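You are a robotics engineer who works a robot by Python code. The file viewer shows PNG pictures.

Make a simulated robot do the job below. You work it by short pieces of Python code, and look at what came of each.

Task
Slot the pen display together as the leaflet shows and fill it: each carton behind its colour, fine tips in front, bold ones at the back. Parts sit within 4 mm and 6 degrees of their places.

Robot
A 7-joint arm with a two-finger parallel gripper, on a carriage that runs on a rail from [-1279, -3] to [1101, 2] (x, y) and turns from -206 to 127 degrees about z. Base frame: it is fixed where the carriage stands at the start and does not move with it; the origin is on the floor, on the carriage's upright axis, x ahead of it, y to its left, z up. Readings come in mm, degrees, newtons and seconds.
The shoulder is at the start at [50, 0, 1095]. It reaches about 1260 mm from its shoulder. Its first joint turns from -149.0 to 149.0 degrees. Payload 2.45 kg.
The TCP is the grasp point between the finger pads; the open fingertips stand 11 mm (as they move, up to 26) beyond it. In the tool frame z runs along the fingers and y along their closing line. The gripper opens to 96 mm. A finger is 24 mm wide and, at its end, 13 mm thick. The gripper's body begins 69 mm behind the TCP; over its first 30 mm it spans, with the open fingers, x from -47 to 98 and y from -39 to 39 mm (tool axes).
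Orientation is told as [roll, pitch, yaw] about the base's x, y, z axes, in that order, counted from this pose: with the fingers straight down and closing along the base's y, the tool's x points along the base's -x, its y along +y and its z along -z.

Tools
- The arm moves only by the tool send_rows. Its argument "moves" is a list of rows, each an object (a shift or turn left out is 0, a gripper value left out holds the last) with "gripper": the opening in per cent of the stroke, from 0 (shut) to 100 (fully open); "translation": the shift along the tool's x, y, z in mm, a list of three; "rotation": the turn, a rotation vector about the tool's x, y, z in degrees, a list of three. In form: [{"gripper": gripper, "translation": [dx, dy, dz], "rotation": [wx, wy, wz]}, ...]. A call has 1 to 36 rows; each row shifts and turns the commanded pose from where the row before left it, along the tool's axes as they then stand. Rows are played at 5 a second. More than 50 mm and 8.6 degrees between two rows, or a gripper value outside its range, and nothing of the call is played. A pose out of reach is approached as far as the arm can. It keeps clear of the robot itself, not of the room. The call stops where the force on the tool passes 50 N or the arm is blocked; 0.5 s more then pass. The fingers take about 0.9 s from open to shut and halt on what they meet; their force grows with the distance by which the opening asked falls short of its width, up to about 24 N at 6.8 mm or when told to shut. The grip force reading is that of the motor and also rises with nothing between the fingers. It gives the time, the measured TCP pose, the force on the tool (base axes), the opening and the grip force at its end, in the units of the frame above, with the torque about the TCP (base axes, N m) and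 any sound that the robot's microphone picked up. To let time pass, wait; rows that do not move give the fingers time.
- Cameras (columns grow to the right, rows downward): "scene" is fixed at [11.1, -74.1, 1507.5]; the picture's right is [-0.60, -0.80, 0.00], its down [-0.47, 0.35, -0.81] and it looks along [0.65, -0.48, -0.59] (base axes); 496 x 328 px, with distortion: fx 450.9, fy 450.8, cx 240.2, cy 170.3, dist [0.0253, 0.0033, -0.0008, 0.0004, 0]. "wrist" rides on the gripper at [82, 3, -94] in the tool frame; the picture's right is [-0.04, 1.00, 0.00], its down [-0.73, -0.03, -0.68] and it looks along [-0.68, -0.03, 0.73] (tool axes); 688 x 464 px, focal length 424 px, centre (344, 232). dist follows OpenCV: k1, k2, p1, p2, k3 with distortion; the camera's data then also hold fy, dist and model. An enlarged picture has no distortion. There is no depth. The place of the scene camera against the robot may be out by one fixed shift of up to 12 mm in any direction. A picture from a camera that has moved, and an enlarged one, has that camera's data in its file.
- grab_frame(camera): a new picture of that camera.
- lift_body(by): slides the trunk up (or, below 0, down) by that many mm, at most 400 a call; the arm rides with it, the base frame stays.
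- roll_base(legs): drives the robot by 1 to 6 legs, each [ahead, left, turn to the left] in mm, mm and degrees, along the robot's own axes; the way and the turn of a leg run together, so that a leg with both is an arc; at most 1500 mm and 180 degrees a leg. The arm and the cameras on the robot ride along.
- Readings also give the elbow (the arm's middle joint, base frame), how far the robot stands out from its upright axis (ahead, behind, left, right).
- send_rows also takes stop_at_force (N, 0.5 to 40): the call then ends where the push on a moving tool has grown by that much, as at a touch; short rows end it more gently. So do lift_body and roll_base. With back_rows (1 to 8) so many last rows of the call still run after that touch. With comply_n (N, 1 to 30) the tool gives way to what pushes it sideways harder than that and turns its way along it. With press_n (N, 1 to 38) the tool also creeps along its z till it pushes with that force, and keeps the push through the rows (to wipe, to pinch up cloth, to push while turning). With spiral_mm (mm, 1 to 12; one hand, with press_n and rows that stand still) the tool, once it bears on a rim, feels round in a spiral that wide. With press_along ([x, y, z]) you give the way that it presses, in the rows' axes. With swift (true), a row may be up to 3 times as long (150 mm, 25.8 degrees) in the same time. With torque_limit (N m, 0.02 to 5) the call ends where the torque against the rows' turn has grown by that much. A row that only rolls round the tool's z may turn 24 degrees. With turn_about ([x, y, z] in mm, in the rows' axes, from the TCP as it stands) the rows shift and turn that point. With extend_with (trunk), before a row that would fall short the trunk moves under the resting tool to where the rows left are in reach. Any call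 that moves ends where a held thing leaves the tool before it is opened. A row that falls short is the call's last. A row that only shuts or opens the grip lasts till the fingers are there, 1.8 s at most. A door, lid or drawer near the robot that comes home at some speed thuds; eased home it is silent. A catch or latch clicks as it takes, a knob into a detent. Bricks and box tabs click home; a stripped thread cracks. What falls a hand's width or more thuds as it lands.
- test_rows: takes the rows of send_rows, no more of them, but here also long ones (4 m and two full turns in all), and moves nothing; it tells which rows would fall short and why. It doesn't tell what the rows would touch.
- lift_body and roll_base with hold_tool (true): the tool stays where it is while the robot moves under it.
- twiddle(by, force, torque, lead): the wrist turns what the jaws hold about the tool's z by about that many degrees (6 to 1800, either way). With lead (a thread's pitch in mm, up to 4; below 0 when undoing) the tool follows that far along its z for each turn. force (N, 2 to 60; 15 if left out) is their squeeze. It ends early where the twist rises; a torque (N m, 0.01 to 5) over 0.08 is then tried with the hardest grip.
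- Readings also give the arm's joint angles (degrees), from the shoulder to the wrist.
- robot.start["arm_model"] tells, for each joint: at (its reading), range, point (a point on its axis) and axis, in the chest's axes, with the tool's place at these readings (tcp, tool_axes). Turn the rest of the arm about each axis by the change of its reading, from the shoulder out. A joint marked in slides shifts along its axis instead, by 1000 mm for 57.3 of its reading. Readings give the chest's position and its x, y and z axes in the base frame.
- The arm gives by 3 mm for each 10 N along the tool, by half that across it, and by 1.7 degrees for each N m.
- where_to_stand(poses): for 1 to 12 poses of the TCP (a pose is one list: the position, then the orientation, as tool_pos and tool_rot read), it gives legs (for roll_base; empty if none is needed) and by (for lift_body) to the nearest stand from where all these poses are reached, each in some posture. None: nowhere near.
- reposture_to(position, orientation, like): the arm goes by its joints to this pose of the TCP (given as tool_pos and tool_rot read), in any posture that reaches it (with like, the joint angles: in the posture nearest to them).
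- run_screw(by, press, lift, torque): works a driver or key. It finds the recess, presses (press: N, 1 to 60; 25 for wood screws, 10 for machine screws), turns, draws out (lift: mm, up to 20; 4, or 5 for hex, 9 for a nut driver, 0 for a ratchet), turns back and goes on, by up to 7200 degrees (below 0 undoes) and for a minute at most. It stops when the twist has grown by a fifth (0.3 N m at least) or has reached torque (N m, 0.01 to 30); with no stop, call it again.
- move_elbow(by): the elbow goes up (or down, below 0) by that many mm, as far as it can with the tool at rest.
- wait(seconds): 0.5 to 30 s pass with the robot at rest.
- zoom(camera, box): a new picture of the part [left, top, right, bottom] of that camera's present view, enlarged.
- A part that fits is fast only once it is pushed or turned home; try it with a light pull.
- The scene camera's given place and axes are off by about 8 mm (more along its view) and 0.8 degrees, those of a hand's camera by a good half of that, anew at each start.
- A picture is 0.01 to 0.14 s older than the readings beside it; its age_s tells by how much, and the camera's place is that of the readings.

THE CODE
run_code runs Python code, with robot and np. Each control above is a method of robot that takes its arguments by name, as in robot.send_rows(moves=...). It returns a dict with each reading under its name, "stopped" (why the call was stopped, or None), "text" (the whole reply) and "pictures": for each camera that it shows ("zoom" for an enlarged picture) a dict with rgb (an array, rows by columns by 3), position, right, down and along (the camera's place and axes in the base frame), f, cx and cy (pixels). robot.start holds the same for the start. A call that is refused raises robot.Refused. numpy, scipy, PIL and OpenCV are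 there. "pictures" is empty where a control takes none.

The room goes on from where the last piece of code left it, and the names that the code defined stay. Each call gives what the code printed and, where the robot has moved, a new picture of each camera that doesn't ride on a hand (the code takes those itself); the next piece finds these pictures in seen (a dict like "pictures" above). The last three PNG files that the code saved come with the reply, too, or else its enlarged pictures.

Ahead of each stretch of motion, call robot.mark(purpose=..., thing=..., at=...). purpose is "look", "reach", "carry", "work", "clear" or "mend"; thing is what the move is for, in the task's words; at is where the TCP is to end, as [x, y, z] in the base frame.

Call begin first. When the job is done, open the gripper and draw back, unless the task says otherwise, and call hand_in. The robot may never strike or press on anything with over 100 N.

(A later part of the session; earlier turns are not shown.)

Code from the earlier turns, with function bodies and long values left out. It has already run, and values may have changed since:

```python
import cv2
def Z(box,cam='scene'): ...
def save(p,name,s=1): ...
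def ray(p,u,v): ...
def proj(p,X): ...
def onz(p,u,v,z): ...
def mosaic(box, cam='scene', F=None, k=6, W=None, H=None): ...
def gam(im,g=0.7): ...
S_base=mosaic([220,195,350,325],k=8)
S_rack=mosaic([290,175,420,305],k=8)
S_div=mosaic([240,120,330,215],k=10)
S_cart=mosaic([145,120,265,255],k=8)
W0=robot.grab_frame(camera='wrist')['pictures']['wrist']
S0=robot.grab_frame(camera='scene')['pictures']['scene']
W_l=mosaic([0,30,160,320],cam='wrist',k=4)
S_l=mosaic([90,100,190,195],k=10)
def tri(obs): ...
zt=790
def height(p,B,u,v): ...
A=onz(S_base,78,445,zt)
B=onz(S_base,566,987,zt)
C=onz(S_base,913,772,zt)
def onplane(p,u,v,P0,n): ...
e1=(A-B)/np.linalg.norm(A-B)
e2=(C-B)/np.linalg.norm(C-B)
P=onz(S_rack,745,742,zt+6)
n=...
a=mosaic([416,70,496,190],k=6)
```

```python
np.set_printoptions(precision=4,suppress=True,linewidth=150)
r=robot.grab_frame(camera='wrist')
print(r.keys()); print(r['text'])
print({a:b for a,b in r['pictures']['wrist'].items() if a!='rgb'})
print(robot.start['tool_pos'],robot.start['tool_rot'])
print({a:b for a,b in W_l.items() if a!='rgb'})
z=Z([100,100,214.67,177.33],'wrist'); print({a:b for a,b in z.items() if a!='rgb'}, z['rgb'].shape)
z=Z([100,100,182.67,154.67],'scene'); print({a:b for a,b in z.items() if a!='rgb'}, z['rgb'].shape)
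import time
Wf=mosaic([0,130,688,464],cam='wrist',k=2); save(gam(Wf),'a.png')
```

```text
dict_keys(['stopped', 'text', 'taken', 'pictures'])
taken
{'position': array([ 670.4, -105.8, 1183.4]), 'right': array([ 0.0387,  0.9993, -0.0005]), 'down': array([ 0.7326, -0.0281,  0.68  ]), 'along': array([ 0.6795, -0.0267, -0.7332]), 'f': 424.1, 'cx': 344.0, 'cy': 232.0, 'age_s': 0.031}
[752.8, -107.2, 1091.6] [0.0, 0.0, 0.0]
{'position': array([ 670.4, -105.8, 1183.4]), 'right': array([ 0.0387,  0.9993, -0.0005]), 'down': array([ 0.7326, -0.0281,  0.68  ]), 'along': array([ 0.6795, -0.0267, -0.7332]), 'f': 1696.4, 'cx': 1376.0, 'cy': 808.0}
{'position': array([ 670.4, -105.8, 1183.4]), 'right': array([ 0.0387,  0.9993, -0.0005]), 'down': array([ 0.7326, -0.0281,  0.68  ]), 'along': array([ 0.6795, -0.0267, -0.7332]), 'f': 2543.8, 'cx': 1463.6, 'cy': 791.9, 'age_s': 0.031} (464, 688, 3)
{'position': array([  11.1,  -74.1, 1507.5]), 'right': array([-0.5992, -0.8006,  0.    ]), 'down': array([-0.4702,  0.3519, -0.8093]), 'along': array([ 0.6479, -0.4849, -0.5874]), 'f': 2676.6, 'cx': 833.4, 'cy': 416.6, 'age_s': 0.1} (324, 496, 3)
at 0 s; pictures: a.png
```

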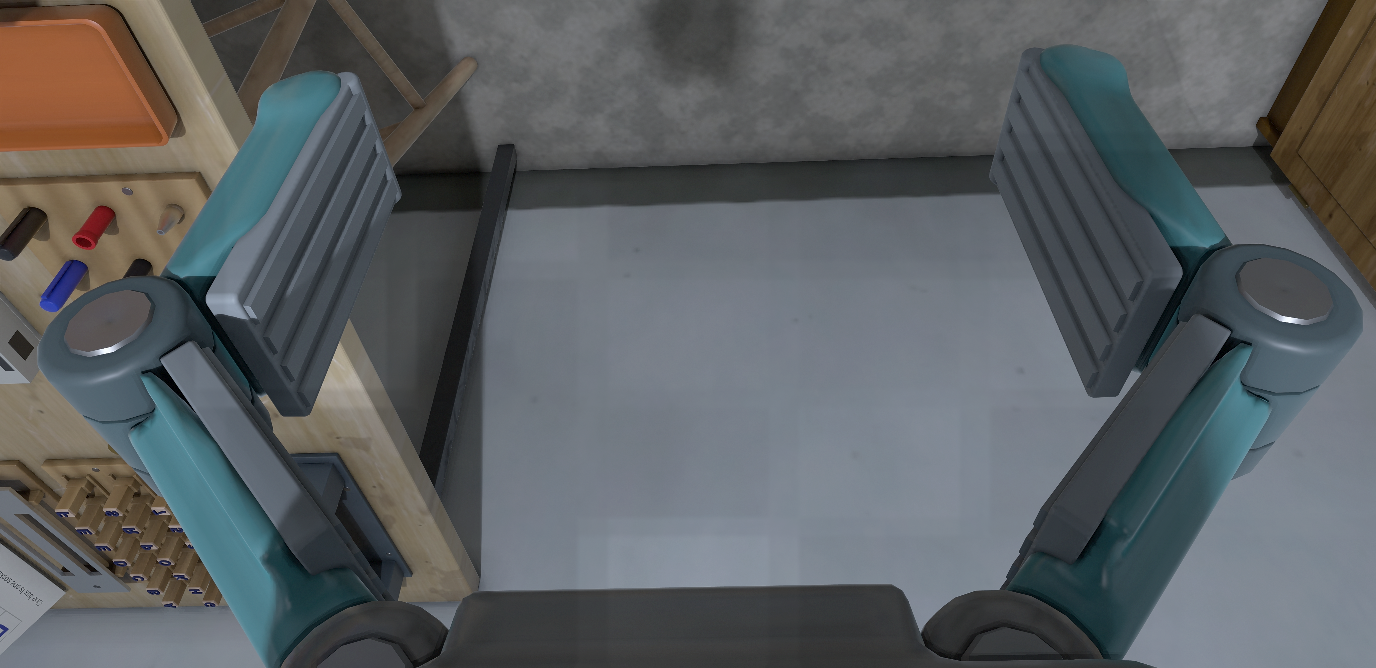

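```python
from scipy.spatial.transform import Rotation as Rot, Slerp
from scipy.optimize import least_squares
import pickle
np.set_printoptions(precision=2,suppress=True,linewidth=150)
R0=np.diag([-1.,1,-1])
def Rof(rpy): return Rot.from_euler('xyz',rpy,degrees=True).as_matrix()@R0
def rpyof(R): return Rot.from_matrix(R@R0.T).as_euler('xyz',degrees=True)
def mosaic(box,cam='scene',k=6,zk=None):
    W,H=(496,328) if cam=='scene' else (688,464)
    zk=zk or min(6,max(k,1.0)); tw,th=W/zk,H/zk
    l,t,r,b=box; tiles=[]
    nx=1 if r-l<=tw else int(np.ceil((r-l-6)/(tw-6))); ny=1 if b-t<=th else int(np.ceil((b-t-6)/(th-6)))
    for y in (np.linspace(t,b-th,ny) if ny>1 else [(t+b-th)/2]):
        for x in (np.linspace(l,r-tw,nx) if nx>1 else [(l+r-tw)/2]):
            x=min(max(x,0),W-tw); y=min(max(y,0),H-th)
            tiles.append(Z([float(x),float(y),float(x+tw),float(y+th)],cam))
    base=robot.grab_frame(camera=cam)['pictures'][cam]
    out={kk:np.array(base[kk]) for kk in ('position','right','down','along')}
    out['f']=base['f']*k; out['cx']=(base['cx']-l)*k-0.5; out['cy']=(base['cy']-t)*k-0.5   # pixel-index coordinates
    w,h=int((r-l)*k),int((b-t)*k)
    acc=np.zeros((h,w,3),np.float32); wt=np.zeros((h,w),np.float32)
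    for tl in tiles:
        s=out['f']/tl['f']
        M=np.array([[s,0,out['cx']-s*(tl['cx']-.5)],[0,s,out['cy']-s*(tl['cy']-.5)]])
        im=tl['rgb'].astype(np.float32); hh,ww=im.shape[:2]
        m=np.minimum.outer(np.minimum(np.arange(hh)+.1,hh-np.arange(hh)-.9),np.minimum(np.arange(ww)+.1,ww-np.arange(ww)-.9)).clip(0,20).astype(np.float32)**2
        wi=cv2.warpAffine(im,M,(w,h),flags=cv2.INTER_CUBIC,borderMode=cv2.BORDER_REPLICATE); wm=cv2.warpAffine(m,M,(w,h))
        acc+=wi*wm[...,None]; wt+=wm
    out['rgb']=(acc/np.maximum(wt,1e-6)[...,None]).clip(0,255).astype(np.uint8); out['cam']=cam
    return out
Rt=Rof(robot.start['tool_rot']); Pt=np.array(robot.start['tool_pos'])
Wt=dict(Wf); Wt['position']=Rt.T@(Wf['position']-Pt)
for k in ('right','down','along'): Wt[k]=Rt.T@Wf[k]
print(Wt['position'])
def mirror(p):
    q=dict(p); M=np.array([1,-1,1.])
    for k in ('position','right','down','along'): q[k]=p[k]*M
    return q
for n,a,b in [('tip near',(358,77),(1022,52)),('tip far',(401,196),(990,176)),('base far',(309,415),(1089,397)),('base near',(243,318),(1148,293)),('knuckle pin',(107,321),(1286,288))]:
    print(n,*tri([(Wt,*a),(mirror(Wt),*b)]))
```

```text
[ 82.4   1.4 -91.8]
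tip near [ 49.97 -22.72 -42.79] [0.12 0.12]
tip far [ 37.45 -23.51 -41.21] [0.13 0.13]
base far [ 36.45 -24.74 -61.08] [0.03 0.03]
base near [ 45.13 -25.92 -60.15] [0.07 0.07]
knuckle pin [ 49.83 -29.55 -64.08] [0.09 0.09]
at 0 s; pictures: none, as the robot has not moved
```

```python
for n,a,b in [('tip near',(358,77),(1022,52)),('tip far',(401,196),(990,176)),('base far',(309,415),(1089,397)),('base near',(243,318),(1148,293))]:
    print(n,onplane(Wt,*a,np.array([0,-48.,0]),np.array([0,1.,0])),onplane(Wt,*b,np.array([0,48.,0]),np.array([0,1.,0])))
for n,a,b,x in [('pin',(107,321),(1286,288),16),('knuckle out',(38,345),(1362,315),14),('tip out',(260,100),(1126,70),11)]:
    print(n,onplane(Wt,*a,np.array([x,0,0]),np.array([1.,0,0])),onplane(Wt,*b,np.array([x,0,0]),np.array([1.,0,0])))
ST={'last':robot.start,'cmdP':np.array(robot.start['tool_pos'],float),'cmdR':Rof(robot.start['tool_rot'])}
def Ryaw(y): return Rof([0,0,y])
def mkrows(way,P=None,R=None,v=45.,w=8.0,ease=True):
    # way: list of (pos, R or None, gripper or None[, max step]); straight pieces, evenly cut
    P=ST['cmdP'].copy() if P is None else np.array(P,float); R=ST['cmdR'].copy() if R is None else R
    rows=[]
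    for wp in way:
        Q=np.array(wp[0],float); R1=R if wp[1] is None else wp[1]; g=wp[2] if len(wp)>2 else None
        vv=wp[3] if len(wp)>3 else v
        rv=Rot.from_matrix(R.T@R1).as_rotvec()
        n=max(1,int(np.ceil(np.linalg.norm(Q-P)/vv-1e-6)),int(np.ceil(np.degrees(np.linalg.norm(rv))/w-1e-6)))
        dP=(Q-P)/n; dR=Rot.from_rotvec(rv/n).as_matrix()
        for i in range(n):
            row={'translation':[float(x) for x in R.T@dP],'rotation':[float(x) for x in np.degrees(rv/n)]}
            if g is not None: row['gripper']=float(g)
            rows.append(row); R=R@dR
        P=Q
    return rows,P,R
def show(r):
    print('t',r['clock'],'pos',r['tool_pos'],'rot',r['tool_rot'],'F',r['force'],'T',r['wrist_torque'],'gap',r['finger_gap'],r['finger_force'],'stopped',r['stopped'])
    for l in r['text'].split('\n'):
        if any(w in l.lower() for w in ('sound','click','thud','short','mean','heard')): print('   ',l)
print(robot.where_to_stand(poses=[[440,-754,865,0,0,180],[470,-472,870,0,0,180],[755,-720,865,0,0,-90],[820,-560,1095,0,0,-90],[406,-547,1095,0,0,-90]]))
```

```text
tip near [ 15.77 -48.     8.47] [11.79 48.   15.38]
tip far [ -6.97 -48.     8.4 ] [-12.08  48.    14.92]
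base far [ -4.47 -48.   -33.8 ] [ -9.29  48.   -30.42]
base near [ 14.93 -48.   -34.67] [ 11.69  48.   -31.57]
pin [ 16.   -61.57 -35.53] [ 16.    58.91 -35.04]
knuckle out [ 14.   -69.26 -36.86] [ 14.   66.2 -37.1]
tip out [ 11.   -64.66  10.43] [11.   61.79 11.05]
{'stopped': None, 'text': 'legs: [[297.9, 0.7, 0.0]]\nby: 0.0', 'legs': [[297.9, 0.7, 0.0]], 'by': 0.0, 'pictures': {}}
at 0 s; pictures: scene
```

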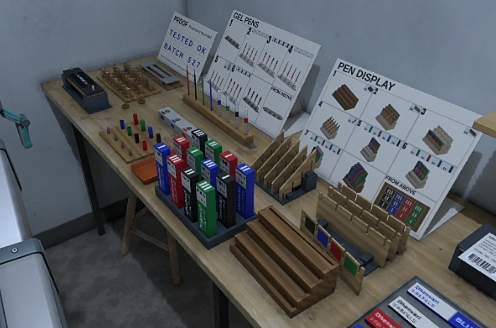

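```python
robot.mark(purpose='reach',thing='first cross wall of the pen display',at=[441,-692,870])
r=robot.roll_base(legs=[[330,0,0]]); print(r['text']); ST['last']=r
ST['cmdP']=np.array(r['tool_pos'],float); ST['cmdR']=Rof(r['tool_rot'])
p=robot.grab_frame(camera='wrist')['pictures']['wrist']; print({a:b for a,b in p.items() if a!='rgb'}); save(gam(p),'a.png')
p=robot.grab_frame(camera='scene')['pictures']['scene']; print({a:b for a,b in p.items() if a!='rgb'})
```

```text
clock: 2.5
tool_pos: [1085.7, -101.9, 1091.5]
tool_rot: [0.0, 0.0, 0.5]
force: [0.3, -0.4, -0.6]
wrist_torque: [0.02, 0.0, 0.02]
finger_gap: 95.9
finger_force: 0.1
joint angles: [8.7, 106.6, 6.7, 9.5, 0.0, -106.6, -8.7]
elbow: [990.9, -89.4, 1279.2]
trunk travel left (down, up): [-600.0, 110.0]
robot x, y, heading: [329.8, -0.4, 0.2]
stands out: [981.0, 1820.0, 244.0, 219.0]
chest position: [331.0, 0.7, 1094.7]
chest axes: [[1.0, 0.0082, 0.0001], [-0.0082, 1.0, 0.0001], [-0.0001, -0.0001, 1.0]]
{'position': array([1002.5, -100. , 1184.1]), 'right': array([ 0.03,  1.  , -0.  ]), 'down': array([ 0.73, -0.02,  0.68]), 'along': array([ 0.68, -0.02, -0.74]), 'f': 424.1, 'cx': 344.0, 'cy': 232.0, 'age_s': 0.035}
{'position': array([  11.1,  -74.1, 1507.5]), 'right': array([-0.6, -0.8,  0. ]), 'down': array([-0.47,  0.35, -0.81]), 'along': array([ 0.65, -0.48, -0.59]), 'f': 450.9, 'cx': 240.2, 'cy': 170.3, 'fy': 450.8, 'dist': array([ 0.03,  0.  , -0.  ,  0.  ,  0.  ]), 'model': 'radial', 'age_s': 0.103}
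at 3 s; pictures: scene, a.png
```

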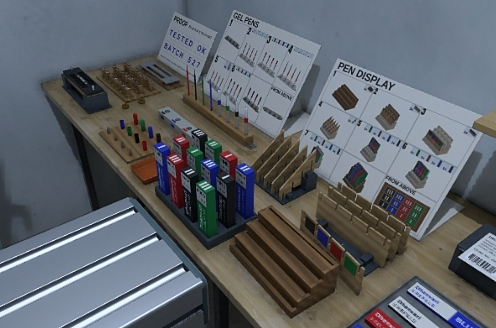

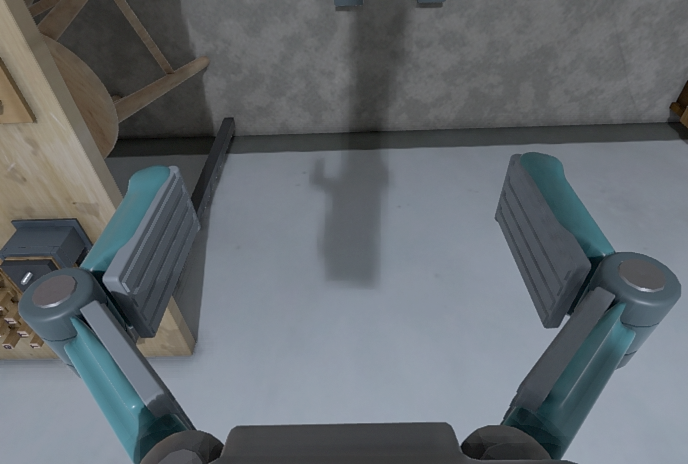

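```python
LOG=[]; V={}
def send(rows,**kw):
    r=robot.send_rows(moves=rows,**kw); ST['last']=r; return r
def go(way,v=45.,w=8.0,quiet=False,**kw):
    rows,P,R=mkrows(way,v=v,w=w)
    assert len(rows)<=36,len(rows)
    r=send(rows,**kw)
    if r['stopped']:
        ST['cmdP']=np.array(r['tool_pos'],float); ST['cmdR']=Rof(r['tool_rot'])
    else:
        ST['cmdP']=P; ST['cmdR']=R
    cam=robot.grab_frame(camera='wrist')['pictures']['wrist']
    LOG.append(dict(cmdP=ST['cmdP'].copy(),cmdR=ST['cmdR'].copy(),r={k:v for k,v in r.items() if k!='pictures'},cam={k:v for k,v in cam.items() if k!='rgb'}))
    if not quiet: show(r); print('   cmd',ST['cmdP'],rpyof(ST['cmdR']))
    return r
def test(way,**kw):
    rows,P,R=mkrows(way,**kw); print(len(rows),robot.test_rows(moves=rows)['text'])
def view(name,k=3):
    p=mosaic([0,0,688,464],cam='wrist',k=k); p['log']=len(LOG)-1; V[name]=p; return p
way=[([950,-270,1080],Ryaw(-40)),([760,-380,1060],Ryaw(-90))]
test(way)
r=go(way)
p=view('v1'); save(gam(p),'a.png',0.6)
print(r['text'])
```

```text
13 every row is in reach
t 5.8 pos [759.7, -381.4, 1061.9] rot [-0.1, -0.1, -90.1] F [0.0, 0.3, -0.1] T [0.0, 0.0, 0.01] gap 95.9 0.1 stopped None
   cmd [ 760. -380. 1060.] [  0.   0. -90.]
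clock: 5.8
tool_pos: [759.7, -381.4, 1061.9]
tool_rot: [-0.1, -0.1, -90.1]
force: [0.0, 0.3, -0.1]
wrist_torque: [0.0, 0.0, 0.01]
finger_gap: 95.9
finger_force: 0.1
joint angles: [45.7, 108.8, 1.8, 4.3, -0.2, -108.8, 44.8]
elbow: [697.1, -313.7, 1245.7]
joints allow a turn about the tool's z of: [120.0, -210.0]
trunk travel left (down, up): [-600.0, 110.0]
robot x, y, heading: [330.2, -0.4, 0.2]
stands out: [981.0, 1821.0, 244.0, 437.0]
chest position: [331.5, 0.7, 1094.7]
chest axes: [[1.0, 0.0082, 0.0], [-0.0082, 1.0, 0.0], [0.0, 0.0, 1.0]]
at 6 s; pictures: scene, a.png
```

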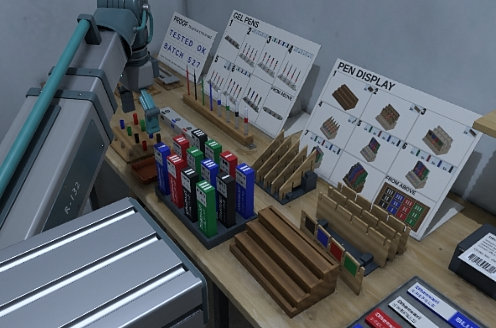

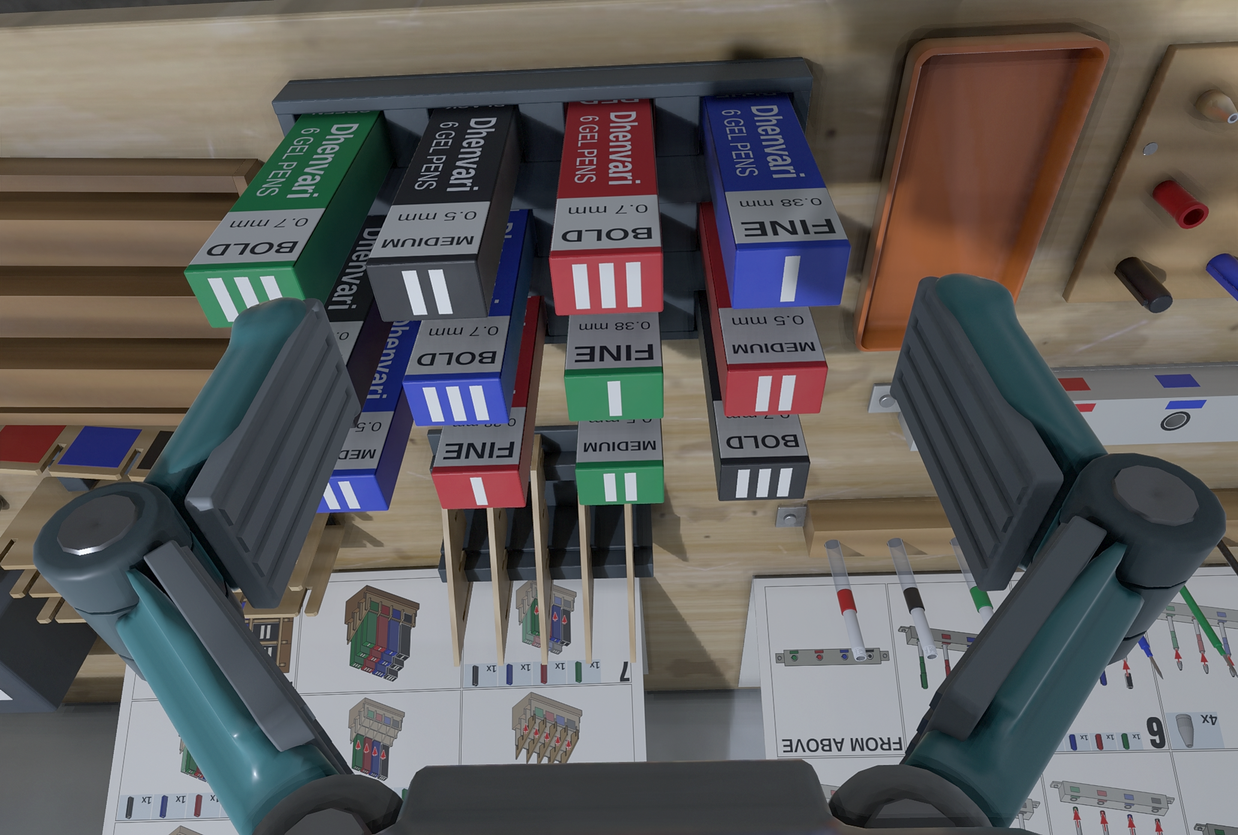

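```python
way=[([560,-460,1010],Ryaw(-125))]
test(way)
r=go(way)
p=view('v2'); save(gam(p),'a.png',0.6)
```

```text
5 every row is in reach
t 7.4 pos [562.7, -459.4, 1005.6] rot [0.0, 0.1, -125.1] F [-0.2, -0.5, -0.2] T [0.0, -0.01, 0.01] gap 95.9 0.1 stopped None
   cmd [ 560. -460. 1010.] [   0.    0. -125.]
at 7 s; pictures: scene, a.png
```

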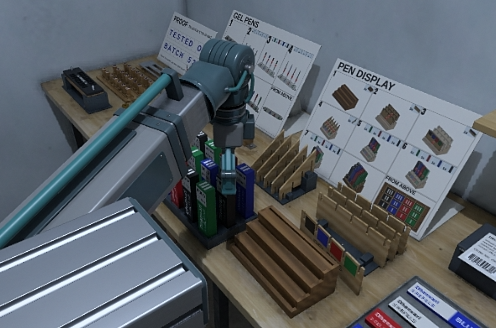

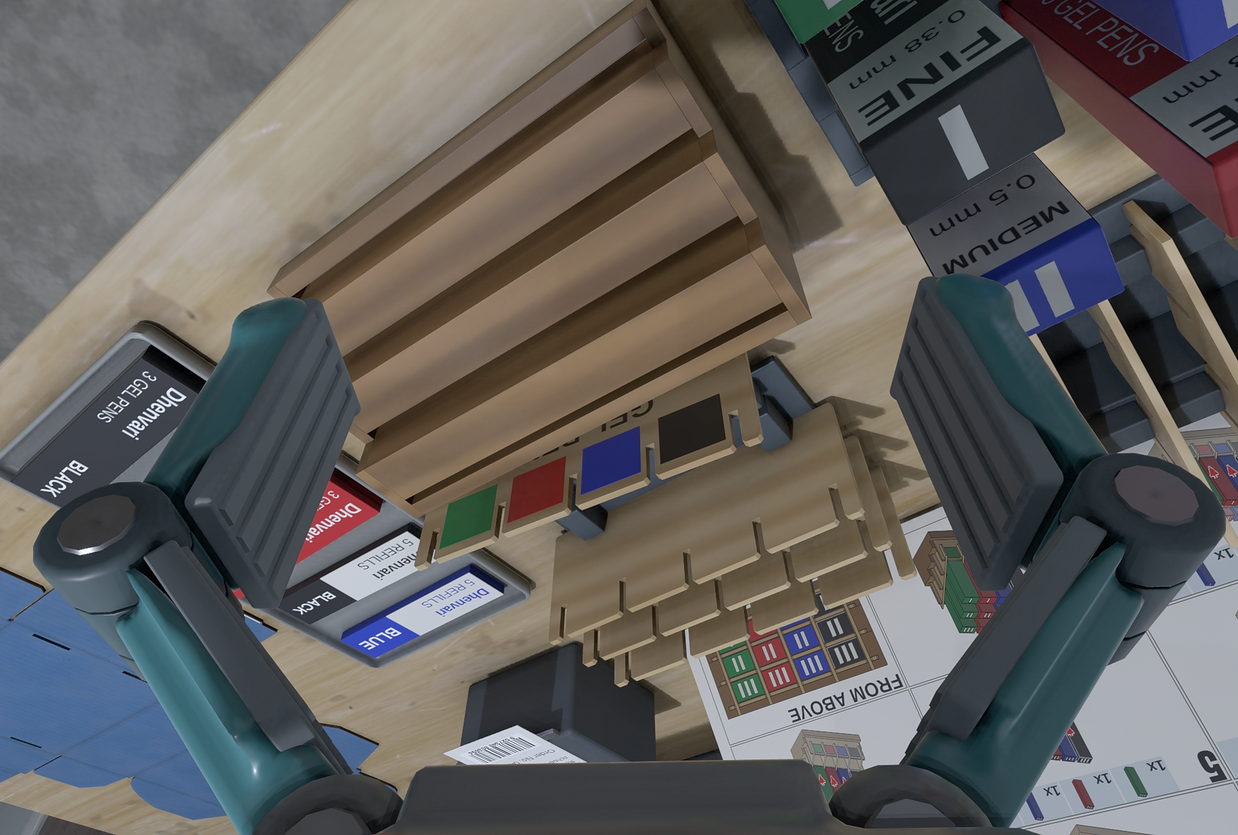

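```python
np.set_printoptions(precision=4,suppress=True,linewidth=150)
def camR(c): return np.stack([c['right'],c['down'],c['along']],1)
for L in LOG:
    Rt=Rof(L['r']['tool_rot']); Pt=np.array(L['r']['tool_pos'])
    print(L['cam']['position'],Rt.T@(L['cam']['position']-Pt), Rot.from_matrix(Rt.T@camR(L['cam'])).as_rotvec(degrees=True))
p=robot.grab_frame(camera='wrist')['pictures']['wrist']; print(p['position'],V['v2']['position'],V['v1']['position'])
print(Rot.from_matrix(Rof(robot.start['tool_rot']).T@camR(W0)).as_rotvec(degrees=True))
print(ST['last']['text']); print(ST['last']['pictures'].keys())
```

```text
[ 762.5 -299.3 1155.2] [ 81.9418   2.4936 -93.4477] [-33.0215 -34.2221  87.5371]
[ 612.7 -395.8 1099.6] [ 80.9485   4.3372 -93.8589] [-32.8232 -34.2527  87.5435]
[ 612.7 -395.8 1099.6] [ 612.7 -395.8 1099.6] [ 762.5 -299.3 1155.2]
[-32.9992 -34.3453  87.4759]
clock: 7.4
tool_pos: [562.7, -459.4, 1005.6]
tool_rot: [0.0, 0.1, -125.1]
force: [-0.2, -0.5, -0.2]
wrist_torque: [0.0, -0.01, 0.01]
finger_gap: 95.9
finger_force: 0.1
joint angles: [69.0, 104.4, 0.3, 2.7, 0.0, -104.6, 56.6]
elbow: [526.6, -370.2, 1196.6]
joints allow a turn about the tool's z of: [110.0, -220.0]
trunk travel left (down, up): [-600.0, 110.0]
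robot x, y, heading: [330.2, -0.4, 0.2]
stands out: [981.0, 1821.0, 244.0, 510.0]
chest position: [331.8, 0.9, 1095.2]
chest axes: [[1.0, 0.0082, 0.0], [-0.0082, 1.0, 0.0], [0.0, 0.0, 1.0]]
dict_keys([])
at 7 s; pictures: none, as the robot has not moved
```

```python
np.set_printoptions(precision=2,suppress=True,linewidth=150)
def smooth_rows(way,v=45.,w=8.0,acc=14.,blend=25.,P=None,R=None,vend=2.5,v0=None,tail=0):
    # way: (pos,R|None,grip|None[,vmax]); corners rounded, speed eased at both ends
    P=ST['cmdP'].copy() if P is None else np.array(P,float); R=ST['cmdR'].copy() if R is None else R
    pts=[P];Rs=[R];gs=[];vs=[]
    for wp in way:
        pts.append(np.array(wp[0],float));Rs.append(Rs[-1] if wp[1] is None else wp[1])
        gs.append(wp[2] if len(wp)>2 else None); vs.append(wp[3] if len(wp)>3 else v)
    k=v/w
    L=[max(np.linalg.norm(pts[i+1]-pts[i]),k*np.degrees(Rot.from_matrix(Rs[i].T@Rs[i+1]).magnitude()),1e-3) for i in range(len(way))]
    S=np.r_[0,np.cumsum(L)]; sl=Slerp(S,Rot.from_matrix(np.array(Rs))); pts=np.array(pts)
    def lin(s): return np.array([np.interp(s,S,pts[:,j]) for j in range(3)])
    def pos(s):
        for i in range(1,len(S)-1):
            b=min(blend,L[i-1]/2,L[i]/2)
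            if b>0 and abs(s-S[i])<b:
                t=(s-S[i]+b)/(2*b); return (1-t)**2*lin(S[i]-b)+2*t*(1-t)*pts[i]+t*t*lin(S[i]+b)
        return lin(s)
    ss=np.linspace(0,S[-1],2001); seg=np.clip(np.searchsorted(S,ss,side='right')-1,0,len(way)-1)
    vv=np.array(vs,float)[seg]; ds=ss[1]
    vv[0]=min(vv[0],v0 or acc*.6); vv[-1]=min(vv[-1],vend)
    for i in range(1,len(ss)): vv[i]=min(vv[i],np.sqrt(vv[i-1]**2+2*acc*ds))
    for i in range(len(ss)-2,-1,-1): vv[i]=min(vv[i],np.sqrt(vv[i+1]**2+2*acc*.7*ds))
    T=np.r_[0,np.cumsum(ds/(.5*(vv[1:]+vv[:-1])))]; n=max(1,int(np.ceil(T[-1])))
    rows=[]
    for i in range(1,n+1):
        s=min(np.interp(T[-1]*i/n,T,ss),S[-1]); Q=pos(s); R1=sl(s).as_matrix()
        row={'translation':[float(x) for x in R.T@(Q-P)],'rotation':[float(x) for x in Rot.from_matrix(R.T@R1).as_rotvec(degrees=True)]}
        g=gs[min(max(int(np.searchsorted(S,s-1e-6,side='right'))-1,0),len(way)-1)]
        if g is not None: row['gripper']=float(g)
        rows.append(row);P=Q;R=R1
    rows+=[{'translation':[0,0,0]} for _ in range(tail)]
    return rows,P,R
def logit(r,quiet=False):
    cam=robot.grab_frame(camera='wrist')['pictures']['wrist']
    LOG.append(dict(cmdP=ST['cmdP'].copy(),cmdR=ST['cmdR'].copy(),r={k:v for k,v in r.items() if k!='pictures'},cam={k:v for k,v in cam.items() if k!='rgb'}))
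    if not quiet: show(r); print('   cmd',ST['cmdP'],rpyof(ST['cmdR']),'err',np.array(r['tool_pos'])-ST['cmdP'])
def go(way,quiet=False,sk={},**kw):
    rows,P,R=smooth_rows(way,**kw)
    assert len(rows)<=36,len(rows)
    r=send(rows,**sk)
    if r['stopped']: ST['cmdP']=np.array(r['tool_pos'],float); ST['cmdR']=Rof(r['tool_rot'])
    else: ST['cmdP']=P; ST['cmdR']=R
    logit(r,quiet); return r
def test(way,**kw):
    rows,P,R=smooth_rows(way,**kw); print(len(rows),robot.test_rows(moves=rows)['text'])
way=[([520,-600,970],Ryaw(-170))]
test(way)
r=go(way)
p=view('v3'); save(gam(p),'a.png',0.6)
print(r['joint angles'])
```

```text
9 every row is in reach
t 9.6 pos [519.8, -599.0, 970.0] rot [-0.1, -0.1, -170.2] F [-0.6, 0.4, -0.2] T [0.0, -0.01, 0.0] gap 95.9 0.1 stopped None
   cmd [ 520. -600.  970.] [   0.    0. -170.] err [-0.2  1.   0. ]
[77.5, 98.4, 3.6, 5.8, -0.1, -98.7, 93.1]
at 10 s; pictures: scene, a.png
```

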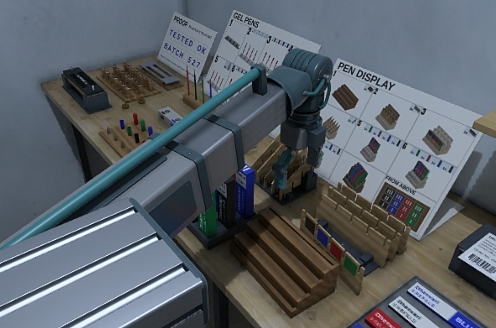

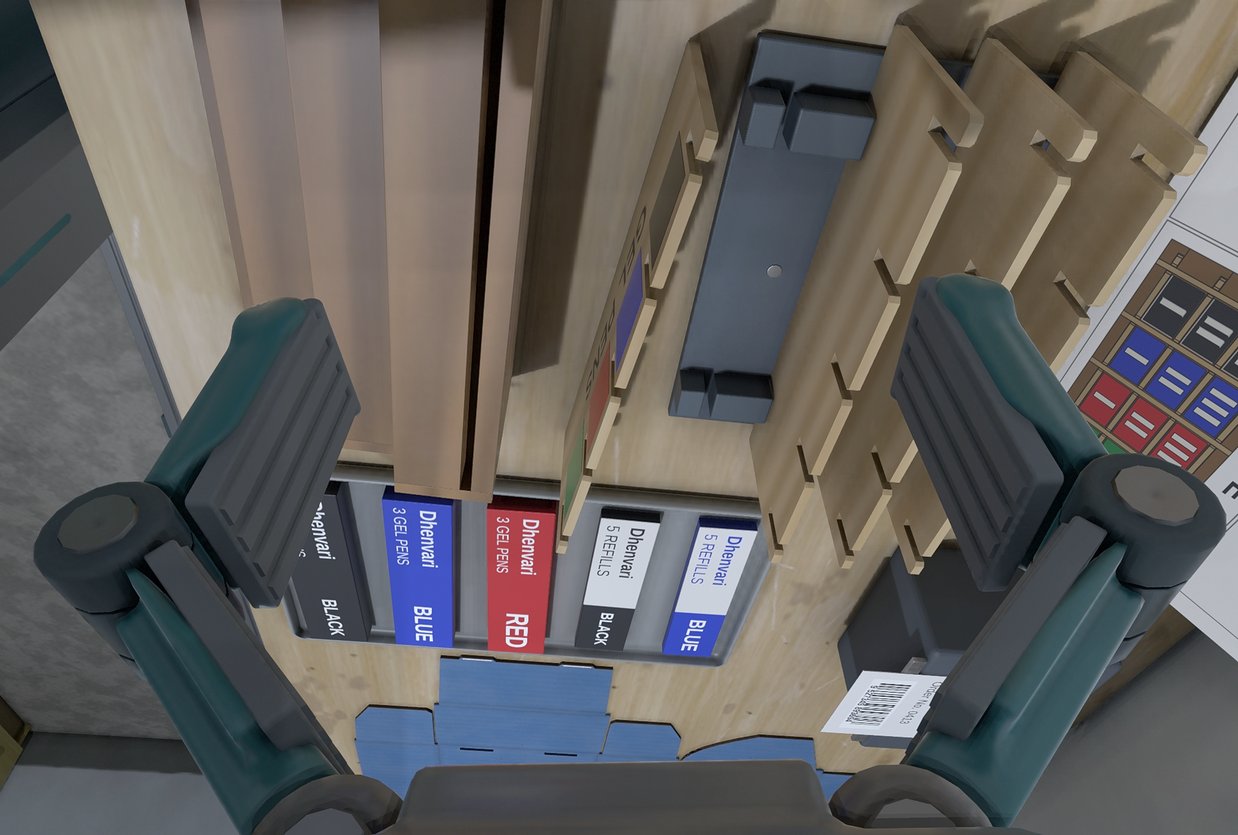

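```python
V3a=mosaic([470,0,688,130],cam='wrist',k=6); save(gam(V3a),'a.png')
V3b=mosaic([290,0,470,320],cam='wrist',k=4); save(gam(V3b),'b.png')
S3=mosaic([250,70,330,210],k=8); save(gam(S3),'c.png')
```

```text
at 10 s; pictures: a.png, b.png, c.png
```

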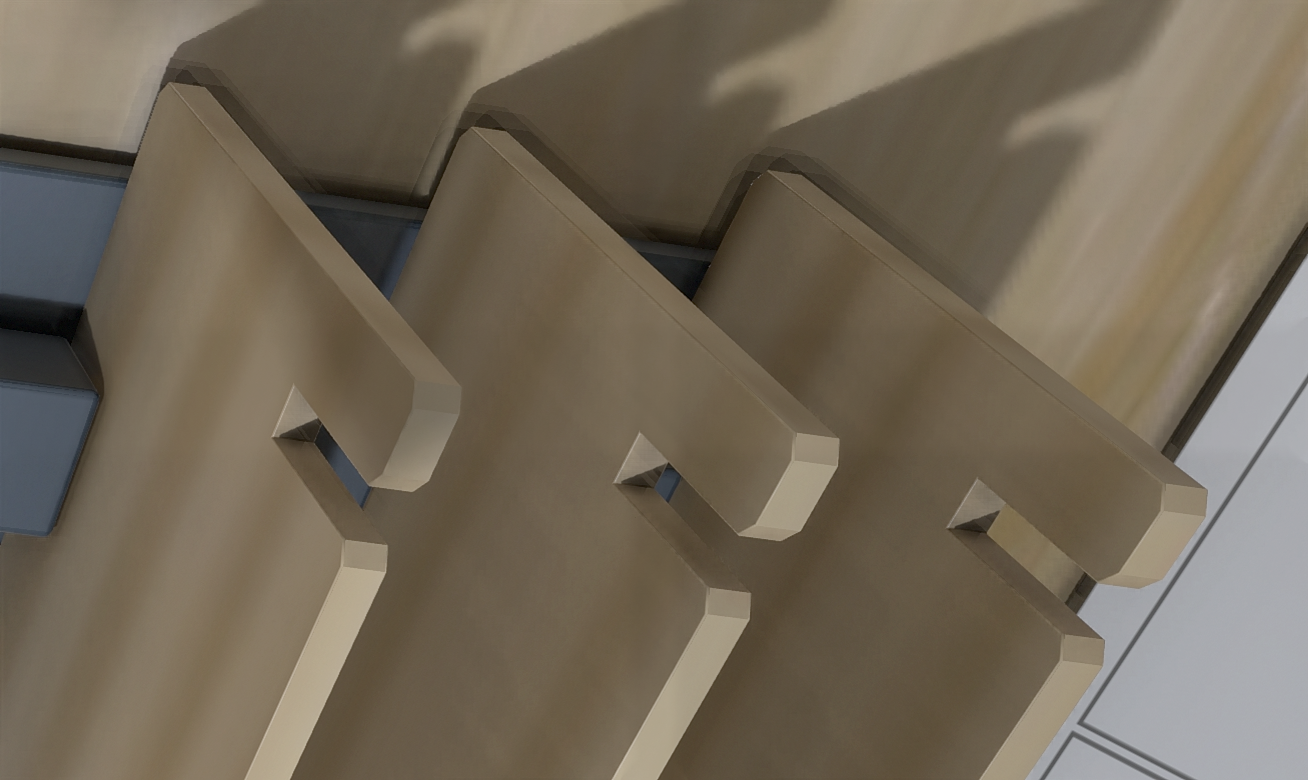

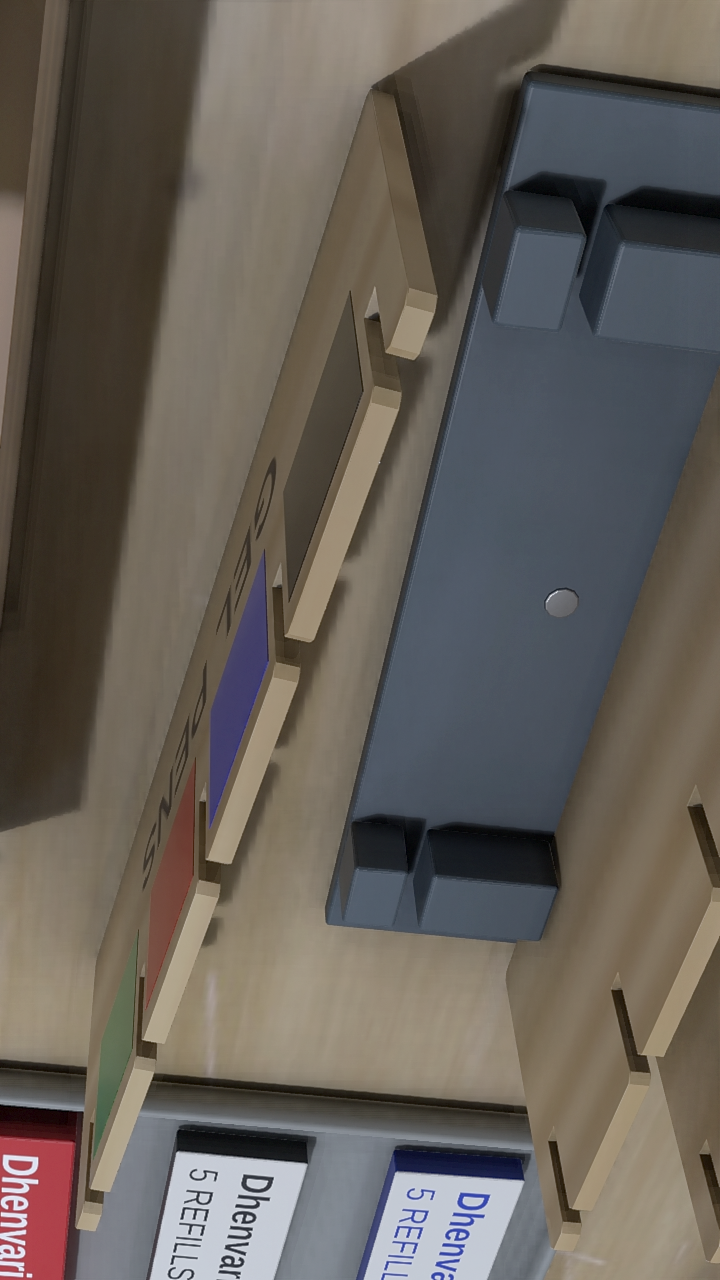

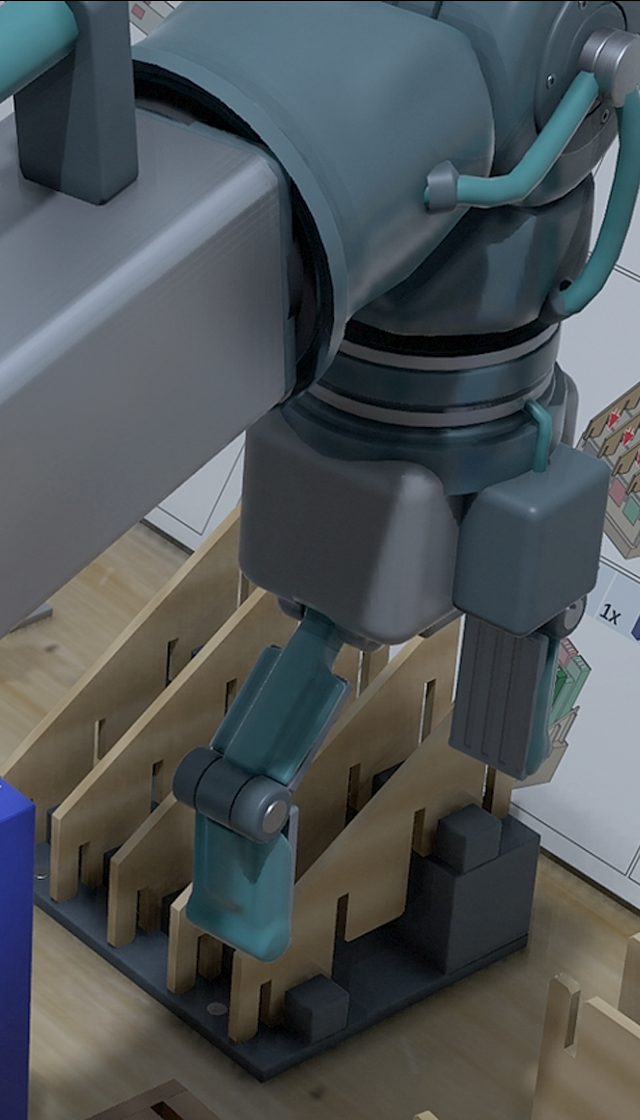

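```python
for nm,k in [('S_base',8),('S_rack',8),('S_div',10),('S_cart',8),('S_l',10),('W_l',4)]:
    p=globals()[nm]
    if 'fixed' not in p: p['cx']-=.5*k/6; p['cy']-=.5*k/6; p['fixed']=1
V['s']=mosaic([200,40,496,328],k=6); V['s']['log']=None
def Kof(p): return np.array([[p['f'],0,p['cx']],[0,p['f'],p['cy']],[0,0,1.]])
def fingermask(p):
    # True where the open hand does not hide the room
    k=p['f']/424.1; s=k/1.8
    m=np.full(p['rgb'].shape[:2],255,np.uint8)
    polys=[[(225,310),(270,288),(328,292),(368,410),(288,612),(262,615),(360,770),(410,785),(412,758),(815,752),(835,785),(915,745),(980,600),(885,395),(915,268),(985,268),(1020,290),(1115,445),(1195,455),(1235,510),(1220,570),(1140,665),(1050,840),(205,840),(100,660),(25,560),(50,490),(135,470)]]
    cv2.fillPoly(m,[np.int32(np.array(q)*s) for q in polys],0)
    hole=[(328,292),(368,410),(288,612),(262,615),(360,770),(410,785),(412,758),(815,752),(835,785),(915,745),(980,600),(885,395),(915,268)]
    return m
sift=cv2.SIFT_create(contrastThreshold=0.012,nfeatures=9000)
clahe=cv2.createCLAHE(2.0,(8,8))
def rect_feats(p,O,a,b,ext,res=0.22,mask=None):
    # warps to the plane O+u*a+v*b and finds features there
    Rm=camR(p); w,h=int((ext[1]-ext[0])/res),int((ext[3]-ext[2])/res)
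    O2=O+a*ext[0]+b*ext[2]
    H=Kof(p)@Rm.T@np.stack([a*res,b*res,O2-p['position']],1)
    g=cv2.cvtColor(gam(p),cv2.COLOR_RGB2GRAY)
    im=cv2.warpPerspective(g,H,(w,h),flags=cv2.INTER_LINEAR|cv2.WARP_INVERSE_MAP)
    m=cv2.warpPerspective(mask if mask is not None else np.full(g.shape,255,np.uint8),H,(w,h),flags=cv2.INTER_NEAREST|cv2.WARP_INVERSE_MAP)
    uu,vv=np.meshgrid(np.arange(w),np.arange(h)); m[(H[2,0]*uu+H[2,1]*vv+H[2,2])<60]=0
    m=cv2.erode(m,np.ones((21,21),np.uint8))
    im=cv2.GaussianBlur(im,(0,0),1.0)
    kp,de=sift.detectAndCompute(im,m)
    if not kp: return None
    q=np.array([k.pt for k in kp]); x=np.c_[q,np.ones(len(q))]@H.T
    return dict(uv=x[:,:2]/x[:,2:],de=de,ang=np.array([k.angle for k in kp]),sz=np.array([k.size for k in kp]),q=q*res,im=im)
ex,ey,ez=np.eye(3)
lean=np.radians(25)
planes={'h':(np.array([0,0,800.]),ex,ey,(100,1100,-900,-380),0.3),
        'leaf':(np.array([0,-822,790.]),ex,np.array([0,-np.sin(lean),np.cos(lean)]),(330,1050,0,330),0.3),
        'fr':(np.array([0,-590,790.]),ex,ez,(300,1000,-120,200),0.25)}
FE={}
def feats(n):
    p=V[n]; m=fingermask(p) if p['cam']=='wrist' else None
    if 'mask' in p: m=p['mask']
    FE[n]={k:rect_feats(p,*pl,mask=m) for k,pl in planes.items()}
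for n in ['v1','v2','v3','s']: feats(n)
def match(n1,n2,tol=14):
    out=[]
    for k in planes:
        A,B=FE[n1][k],FE[n2][k]
        if A is None or B is None or len(B['uv'])<2: continue
        ms=cv2.BFMatcher().knnMatch(A['de'],B['de'],k=2)
        for m,m2 in ms:
            i,j=m.queryIdx,m.trainIdx
            if m.distance<0.72*m2.distance and abs((A['ang'][i]-B['ang'][j]+180)%360-180)<15:
                X,e=tri([(V[n1],*A['uv'][i]),(V[n2],*B['uv'][j])])
                if e.max()<tol and 770<X[2]<1100: out.append((A['uv'][i],B['uv'][j],X,e.max(),k,A['sz'][i]))
    return out
MT={}
import itertools
for a,b in itertools.combinations(['v1','v2','v3','s'],2):
    MT[a,b]=match(a,b); m=MT[a,b]
    print(a,b,len(m),{k:sum(x[4]==k for x in m) for k in planes},np.median([x[3] for x in m]) if m else '')
```

```text
v1 v2 216 {'h': 59, 'leaf': 97, 'fr': 60} 0.7659531591668538
v1 v3 3 {'h': 2, 'leaf': 1, 'fr': 0} 2.4771735264433548
v1 s 413 {'h': 7, 'leaf': 351, 'fr': 55} 6.48280787611232
v2 v3 327 {'h': 264, 'leaf': 63, 'fr': 0} 1.0227040703551686
v2 s 390 {'h': 104, 'leaf': 234, 'fr': 52} 5.980230420543286
v3 s 171 {'h': 145, 'leaf': 26, 'fr': 0} 2.6685434825941217
at 10 s; pictures: 211_zoom.png, 212_zoom.png, 213_zoom.png
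```

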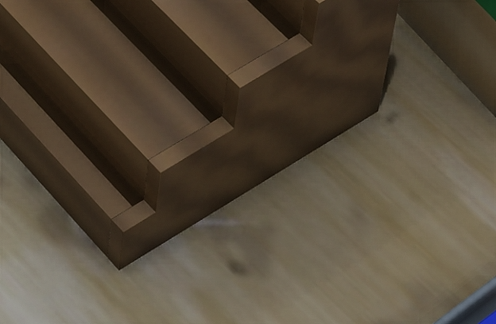

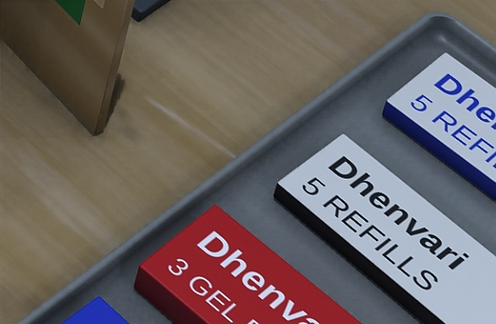

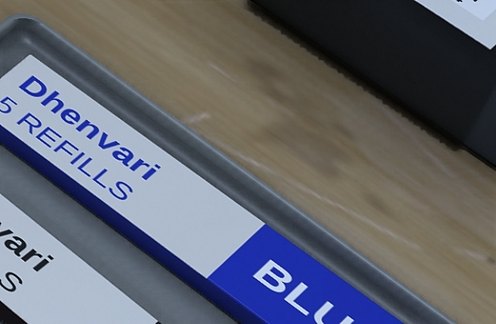

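```python
MN_t=np.array([82.1,2.7,-93.2]); MN_R=Rot.from_rotvec([-32.95,-34.27,87.52],degrees=True).as_matrix()
def rv(x): return Rot.from_rotvec(x,degrees=True).as_matrix()
def toolprior(L):
    R1=Rof(L['r']['tool_rot']);P1=np.array(L['r']['tool_pos'])
    u,_,vt=np.linalg.svd(camR(L['cam'])); R2=(u@vt)@MN_R.T; P2=L['cam']['position']-R2@MN_t
    return P1,R1,P2,R2
def nrm(p,uv):
    uv=np.atleast_2d(uv); d=np.c_[(uv[:,0]-p['cx'])/p['f'],(uv[:,1]-p['cy'])/p['f'],np.ones(len(uv))]
    return d/np.linalg.norm(d,axis=1)[:,None]
S_P=np.array([11.1,-74.1,1507.5]); u,_,vt=np.linalg.svd(camR(S0)); S_R=u@vt
CAL=dict(he=np.zeros(6),sc=np.zeros(6),dv={})
def HE(he=None):
    he=CAL['he'] if he is None else he
    return MN_t+he[:3],rv(he[3:])@MN_R
def toolpose(n,dv=None):
    P1,R1,P2,R2=toolprior(LOG[V[n]['log']]); d=CAL['dv'].get(n,np.zeros(6)) if dv is None else dv
    Rm=Rot.from_matrix(np.array([R1,R2])).mean().as_matrix()
    return (P1+P2)/2+d[:3],rv(d[3:])@Rm
def campose(n,he=None,sc=None,dv=None):
    if V[n]['cam']=='scene':
        sc=CAL['sc'] if sc is None else sc
        return S_P+sc[:3],rv(sc[3:])@S_R
    P,R=toolpose(n,dv); t,M=HE(he); return P+R@t,R@M
def withpose(p,C,R):
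    q=dict(p); q['position']=C; q['right'],q['down'],q['along']=R.T; return q
def cal(n,p=None): return withpose(V[n] if p is None else p,*campose(n))
def calS(p): return withpose(p,S_P+CAL['sc'][:3],rv(CAL['sc'][3:])@S_R)
def epi(Ca,Ra,Cb,Rb,da,db):
    a=da@Ra.T;b=db@Rb.T;t=Cb-Ca;t=t/np.linalg.norm(t)
    na=np.cross(t,a);nb=np.cross(t,b)
    return np.sum(na*b,1)/np.sqrt(np.sum(na*na,1)+np.sum(nb*nb,1))
def BA(names,extra=None,sig=0.0005,verbose=True):
    prs=[(a,b,nrm(V[a],np.array([x[0] for x in m])),nrm(V[b],np.array([x[1] for x in m]))) for (a,b),m in MT.items() if len(m)>=8 and a in names+['s'] and b in names+['s']]
    x0=np.r_[CAL['he'],CAL['sc'],np.concatenate([CAL['dv'].get(n,np.zeros(6)) for n in names])]
    def parts(x):
        he,sc=x[:6],x[6:12]; cp={n:campose(n,he,sc,x[12+6*i:18+6*i]) for i,n in enumerate(names)}; cp['s']=campose('s',he,sc)
        return cp
    def res(x,c):
        cp=parts(x); out=[]
        for a,b,da,db in prs:
            e=epi(*cp[a],*cp[b],da,db)/sig
            out.append(np.sign(e)*c*np.sqrt(np.log1p((e/c)**2))*min(1,np.sqrt(120/len(e))))
        out+=[x[:3]/3,x[3:6]/.4,x[6:9]/8,x[9:12]/.8]
        d=x[12:].reshape(-1,6); out+=[(d[:,:3]/.45).ravel(),(d[:,3:]/.07).ravel()]
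        if extra: out.append(extra(x[:6]))
        return np.concatenate(out)
    for c in (30,6,1.5):
        s=least_squares(res,x0,args=(c,),x_scale=np.tile([1,1,1,.1,.1,.1],len(x0)//6)); x0=s.x
    CAL['he'],CAL['sc']=x0[:6],x0[6:12]
    for i,n in enumerate(names): CAL['dv'][n]=x0[12+6*i:18+6*i]
    sd=np.sqrt(np.diag(np.linalg.inv(s.jac.T@s.jac)))
    if verbose:
        print('he',CAL['he'],'+-',sd[:6]);print('sc',CAL['sc'],'+-',sd[6:12]); cp=parts(x0)
        for n in names:
            L=LOG[V[n]['log']];P1,R1,P2,R2=toolprior(L);P,R=toolpose(n)
            print(n,'dv',CAL['dv'][n],'| read',P1-P,'cam',P2-P,'cmd',L['cmdP']-P, rpyof(R))
        print([(a,b,len(da),round(float(np.median(abs(epi(*cp[a],*cp[b],da,db))))*1000,2)) for a,b,da,db in prs])
BA(['v1','v2','v3'])
Ft=mosaic([0,140,200,350],cam='wrist',k=5); save(gam(Ft,.55),'a.png')
Fr=mosaic([488,140,688,350],cam='wrist',k=5); save(gam(Fr,.55),'b.png')
```

```text
he [-0.98 -0.4   0.45  0.02 -0.57  0.01] +- [1.15 0.95 2.82 0.08 0.09 0.19]
sc [-13.81  10.33   3.2    0.01   0.16   0.04] +- [2.41 2.53 3.54 0.1  0.1  0.2 ]
v1 dv [-0.02 -0.01 -0.35  0.   -0.04 -0.02] | read [0.06 0.11 0.21] cam [-0.01 -0.08  0.48] cmd [ 0.36  1.51 -1.69] [ -0.02  -0.1  -90.11]
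v2 dv [ 0.03 -0.09  0.23 -0.02  0.02 -0.03] | read [-0.36  0.93 -0.49] cam [ 0.29 -0.75  0.04] cmd [-3.06  0.33  3.91] [  -0.03    0.12 -125.15]
v3 dv [ 0.03  0.07  0.11  0.04 -0.    0.05] | read [ 0.46  0.58 -0.37] cam [-0.52 -0.72  0.16] cmd [ 0.66 -0.42 -0.37] [  -0.22   -0.12 -170.16]
[('v1', 'v2', 216, 0.13), ('v1', 's', 413, 0.08), ('v2', 'v3', 327, 0.09), ('v2', 's', 390, 0.06), ('v3', 's', 171, 0.07)]
at 10 s; pictures: a.png, b.png
```

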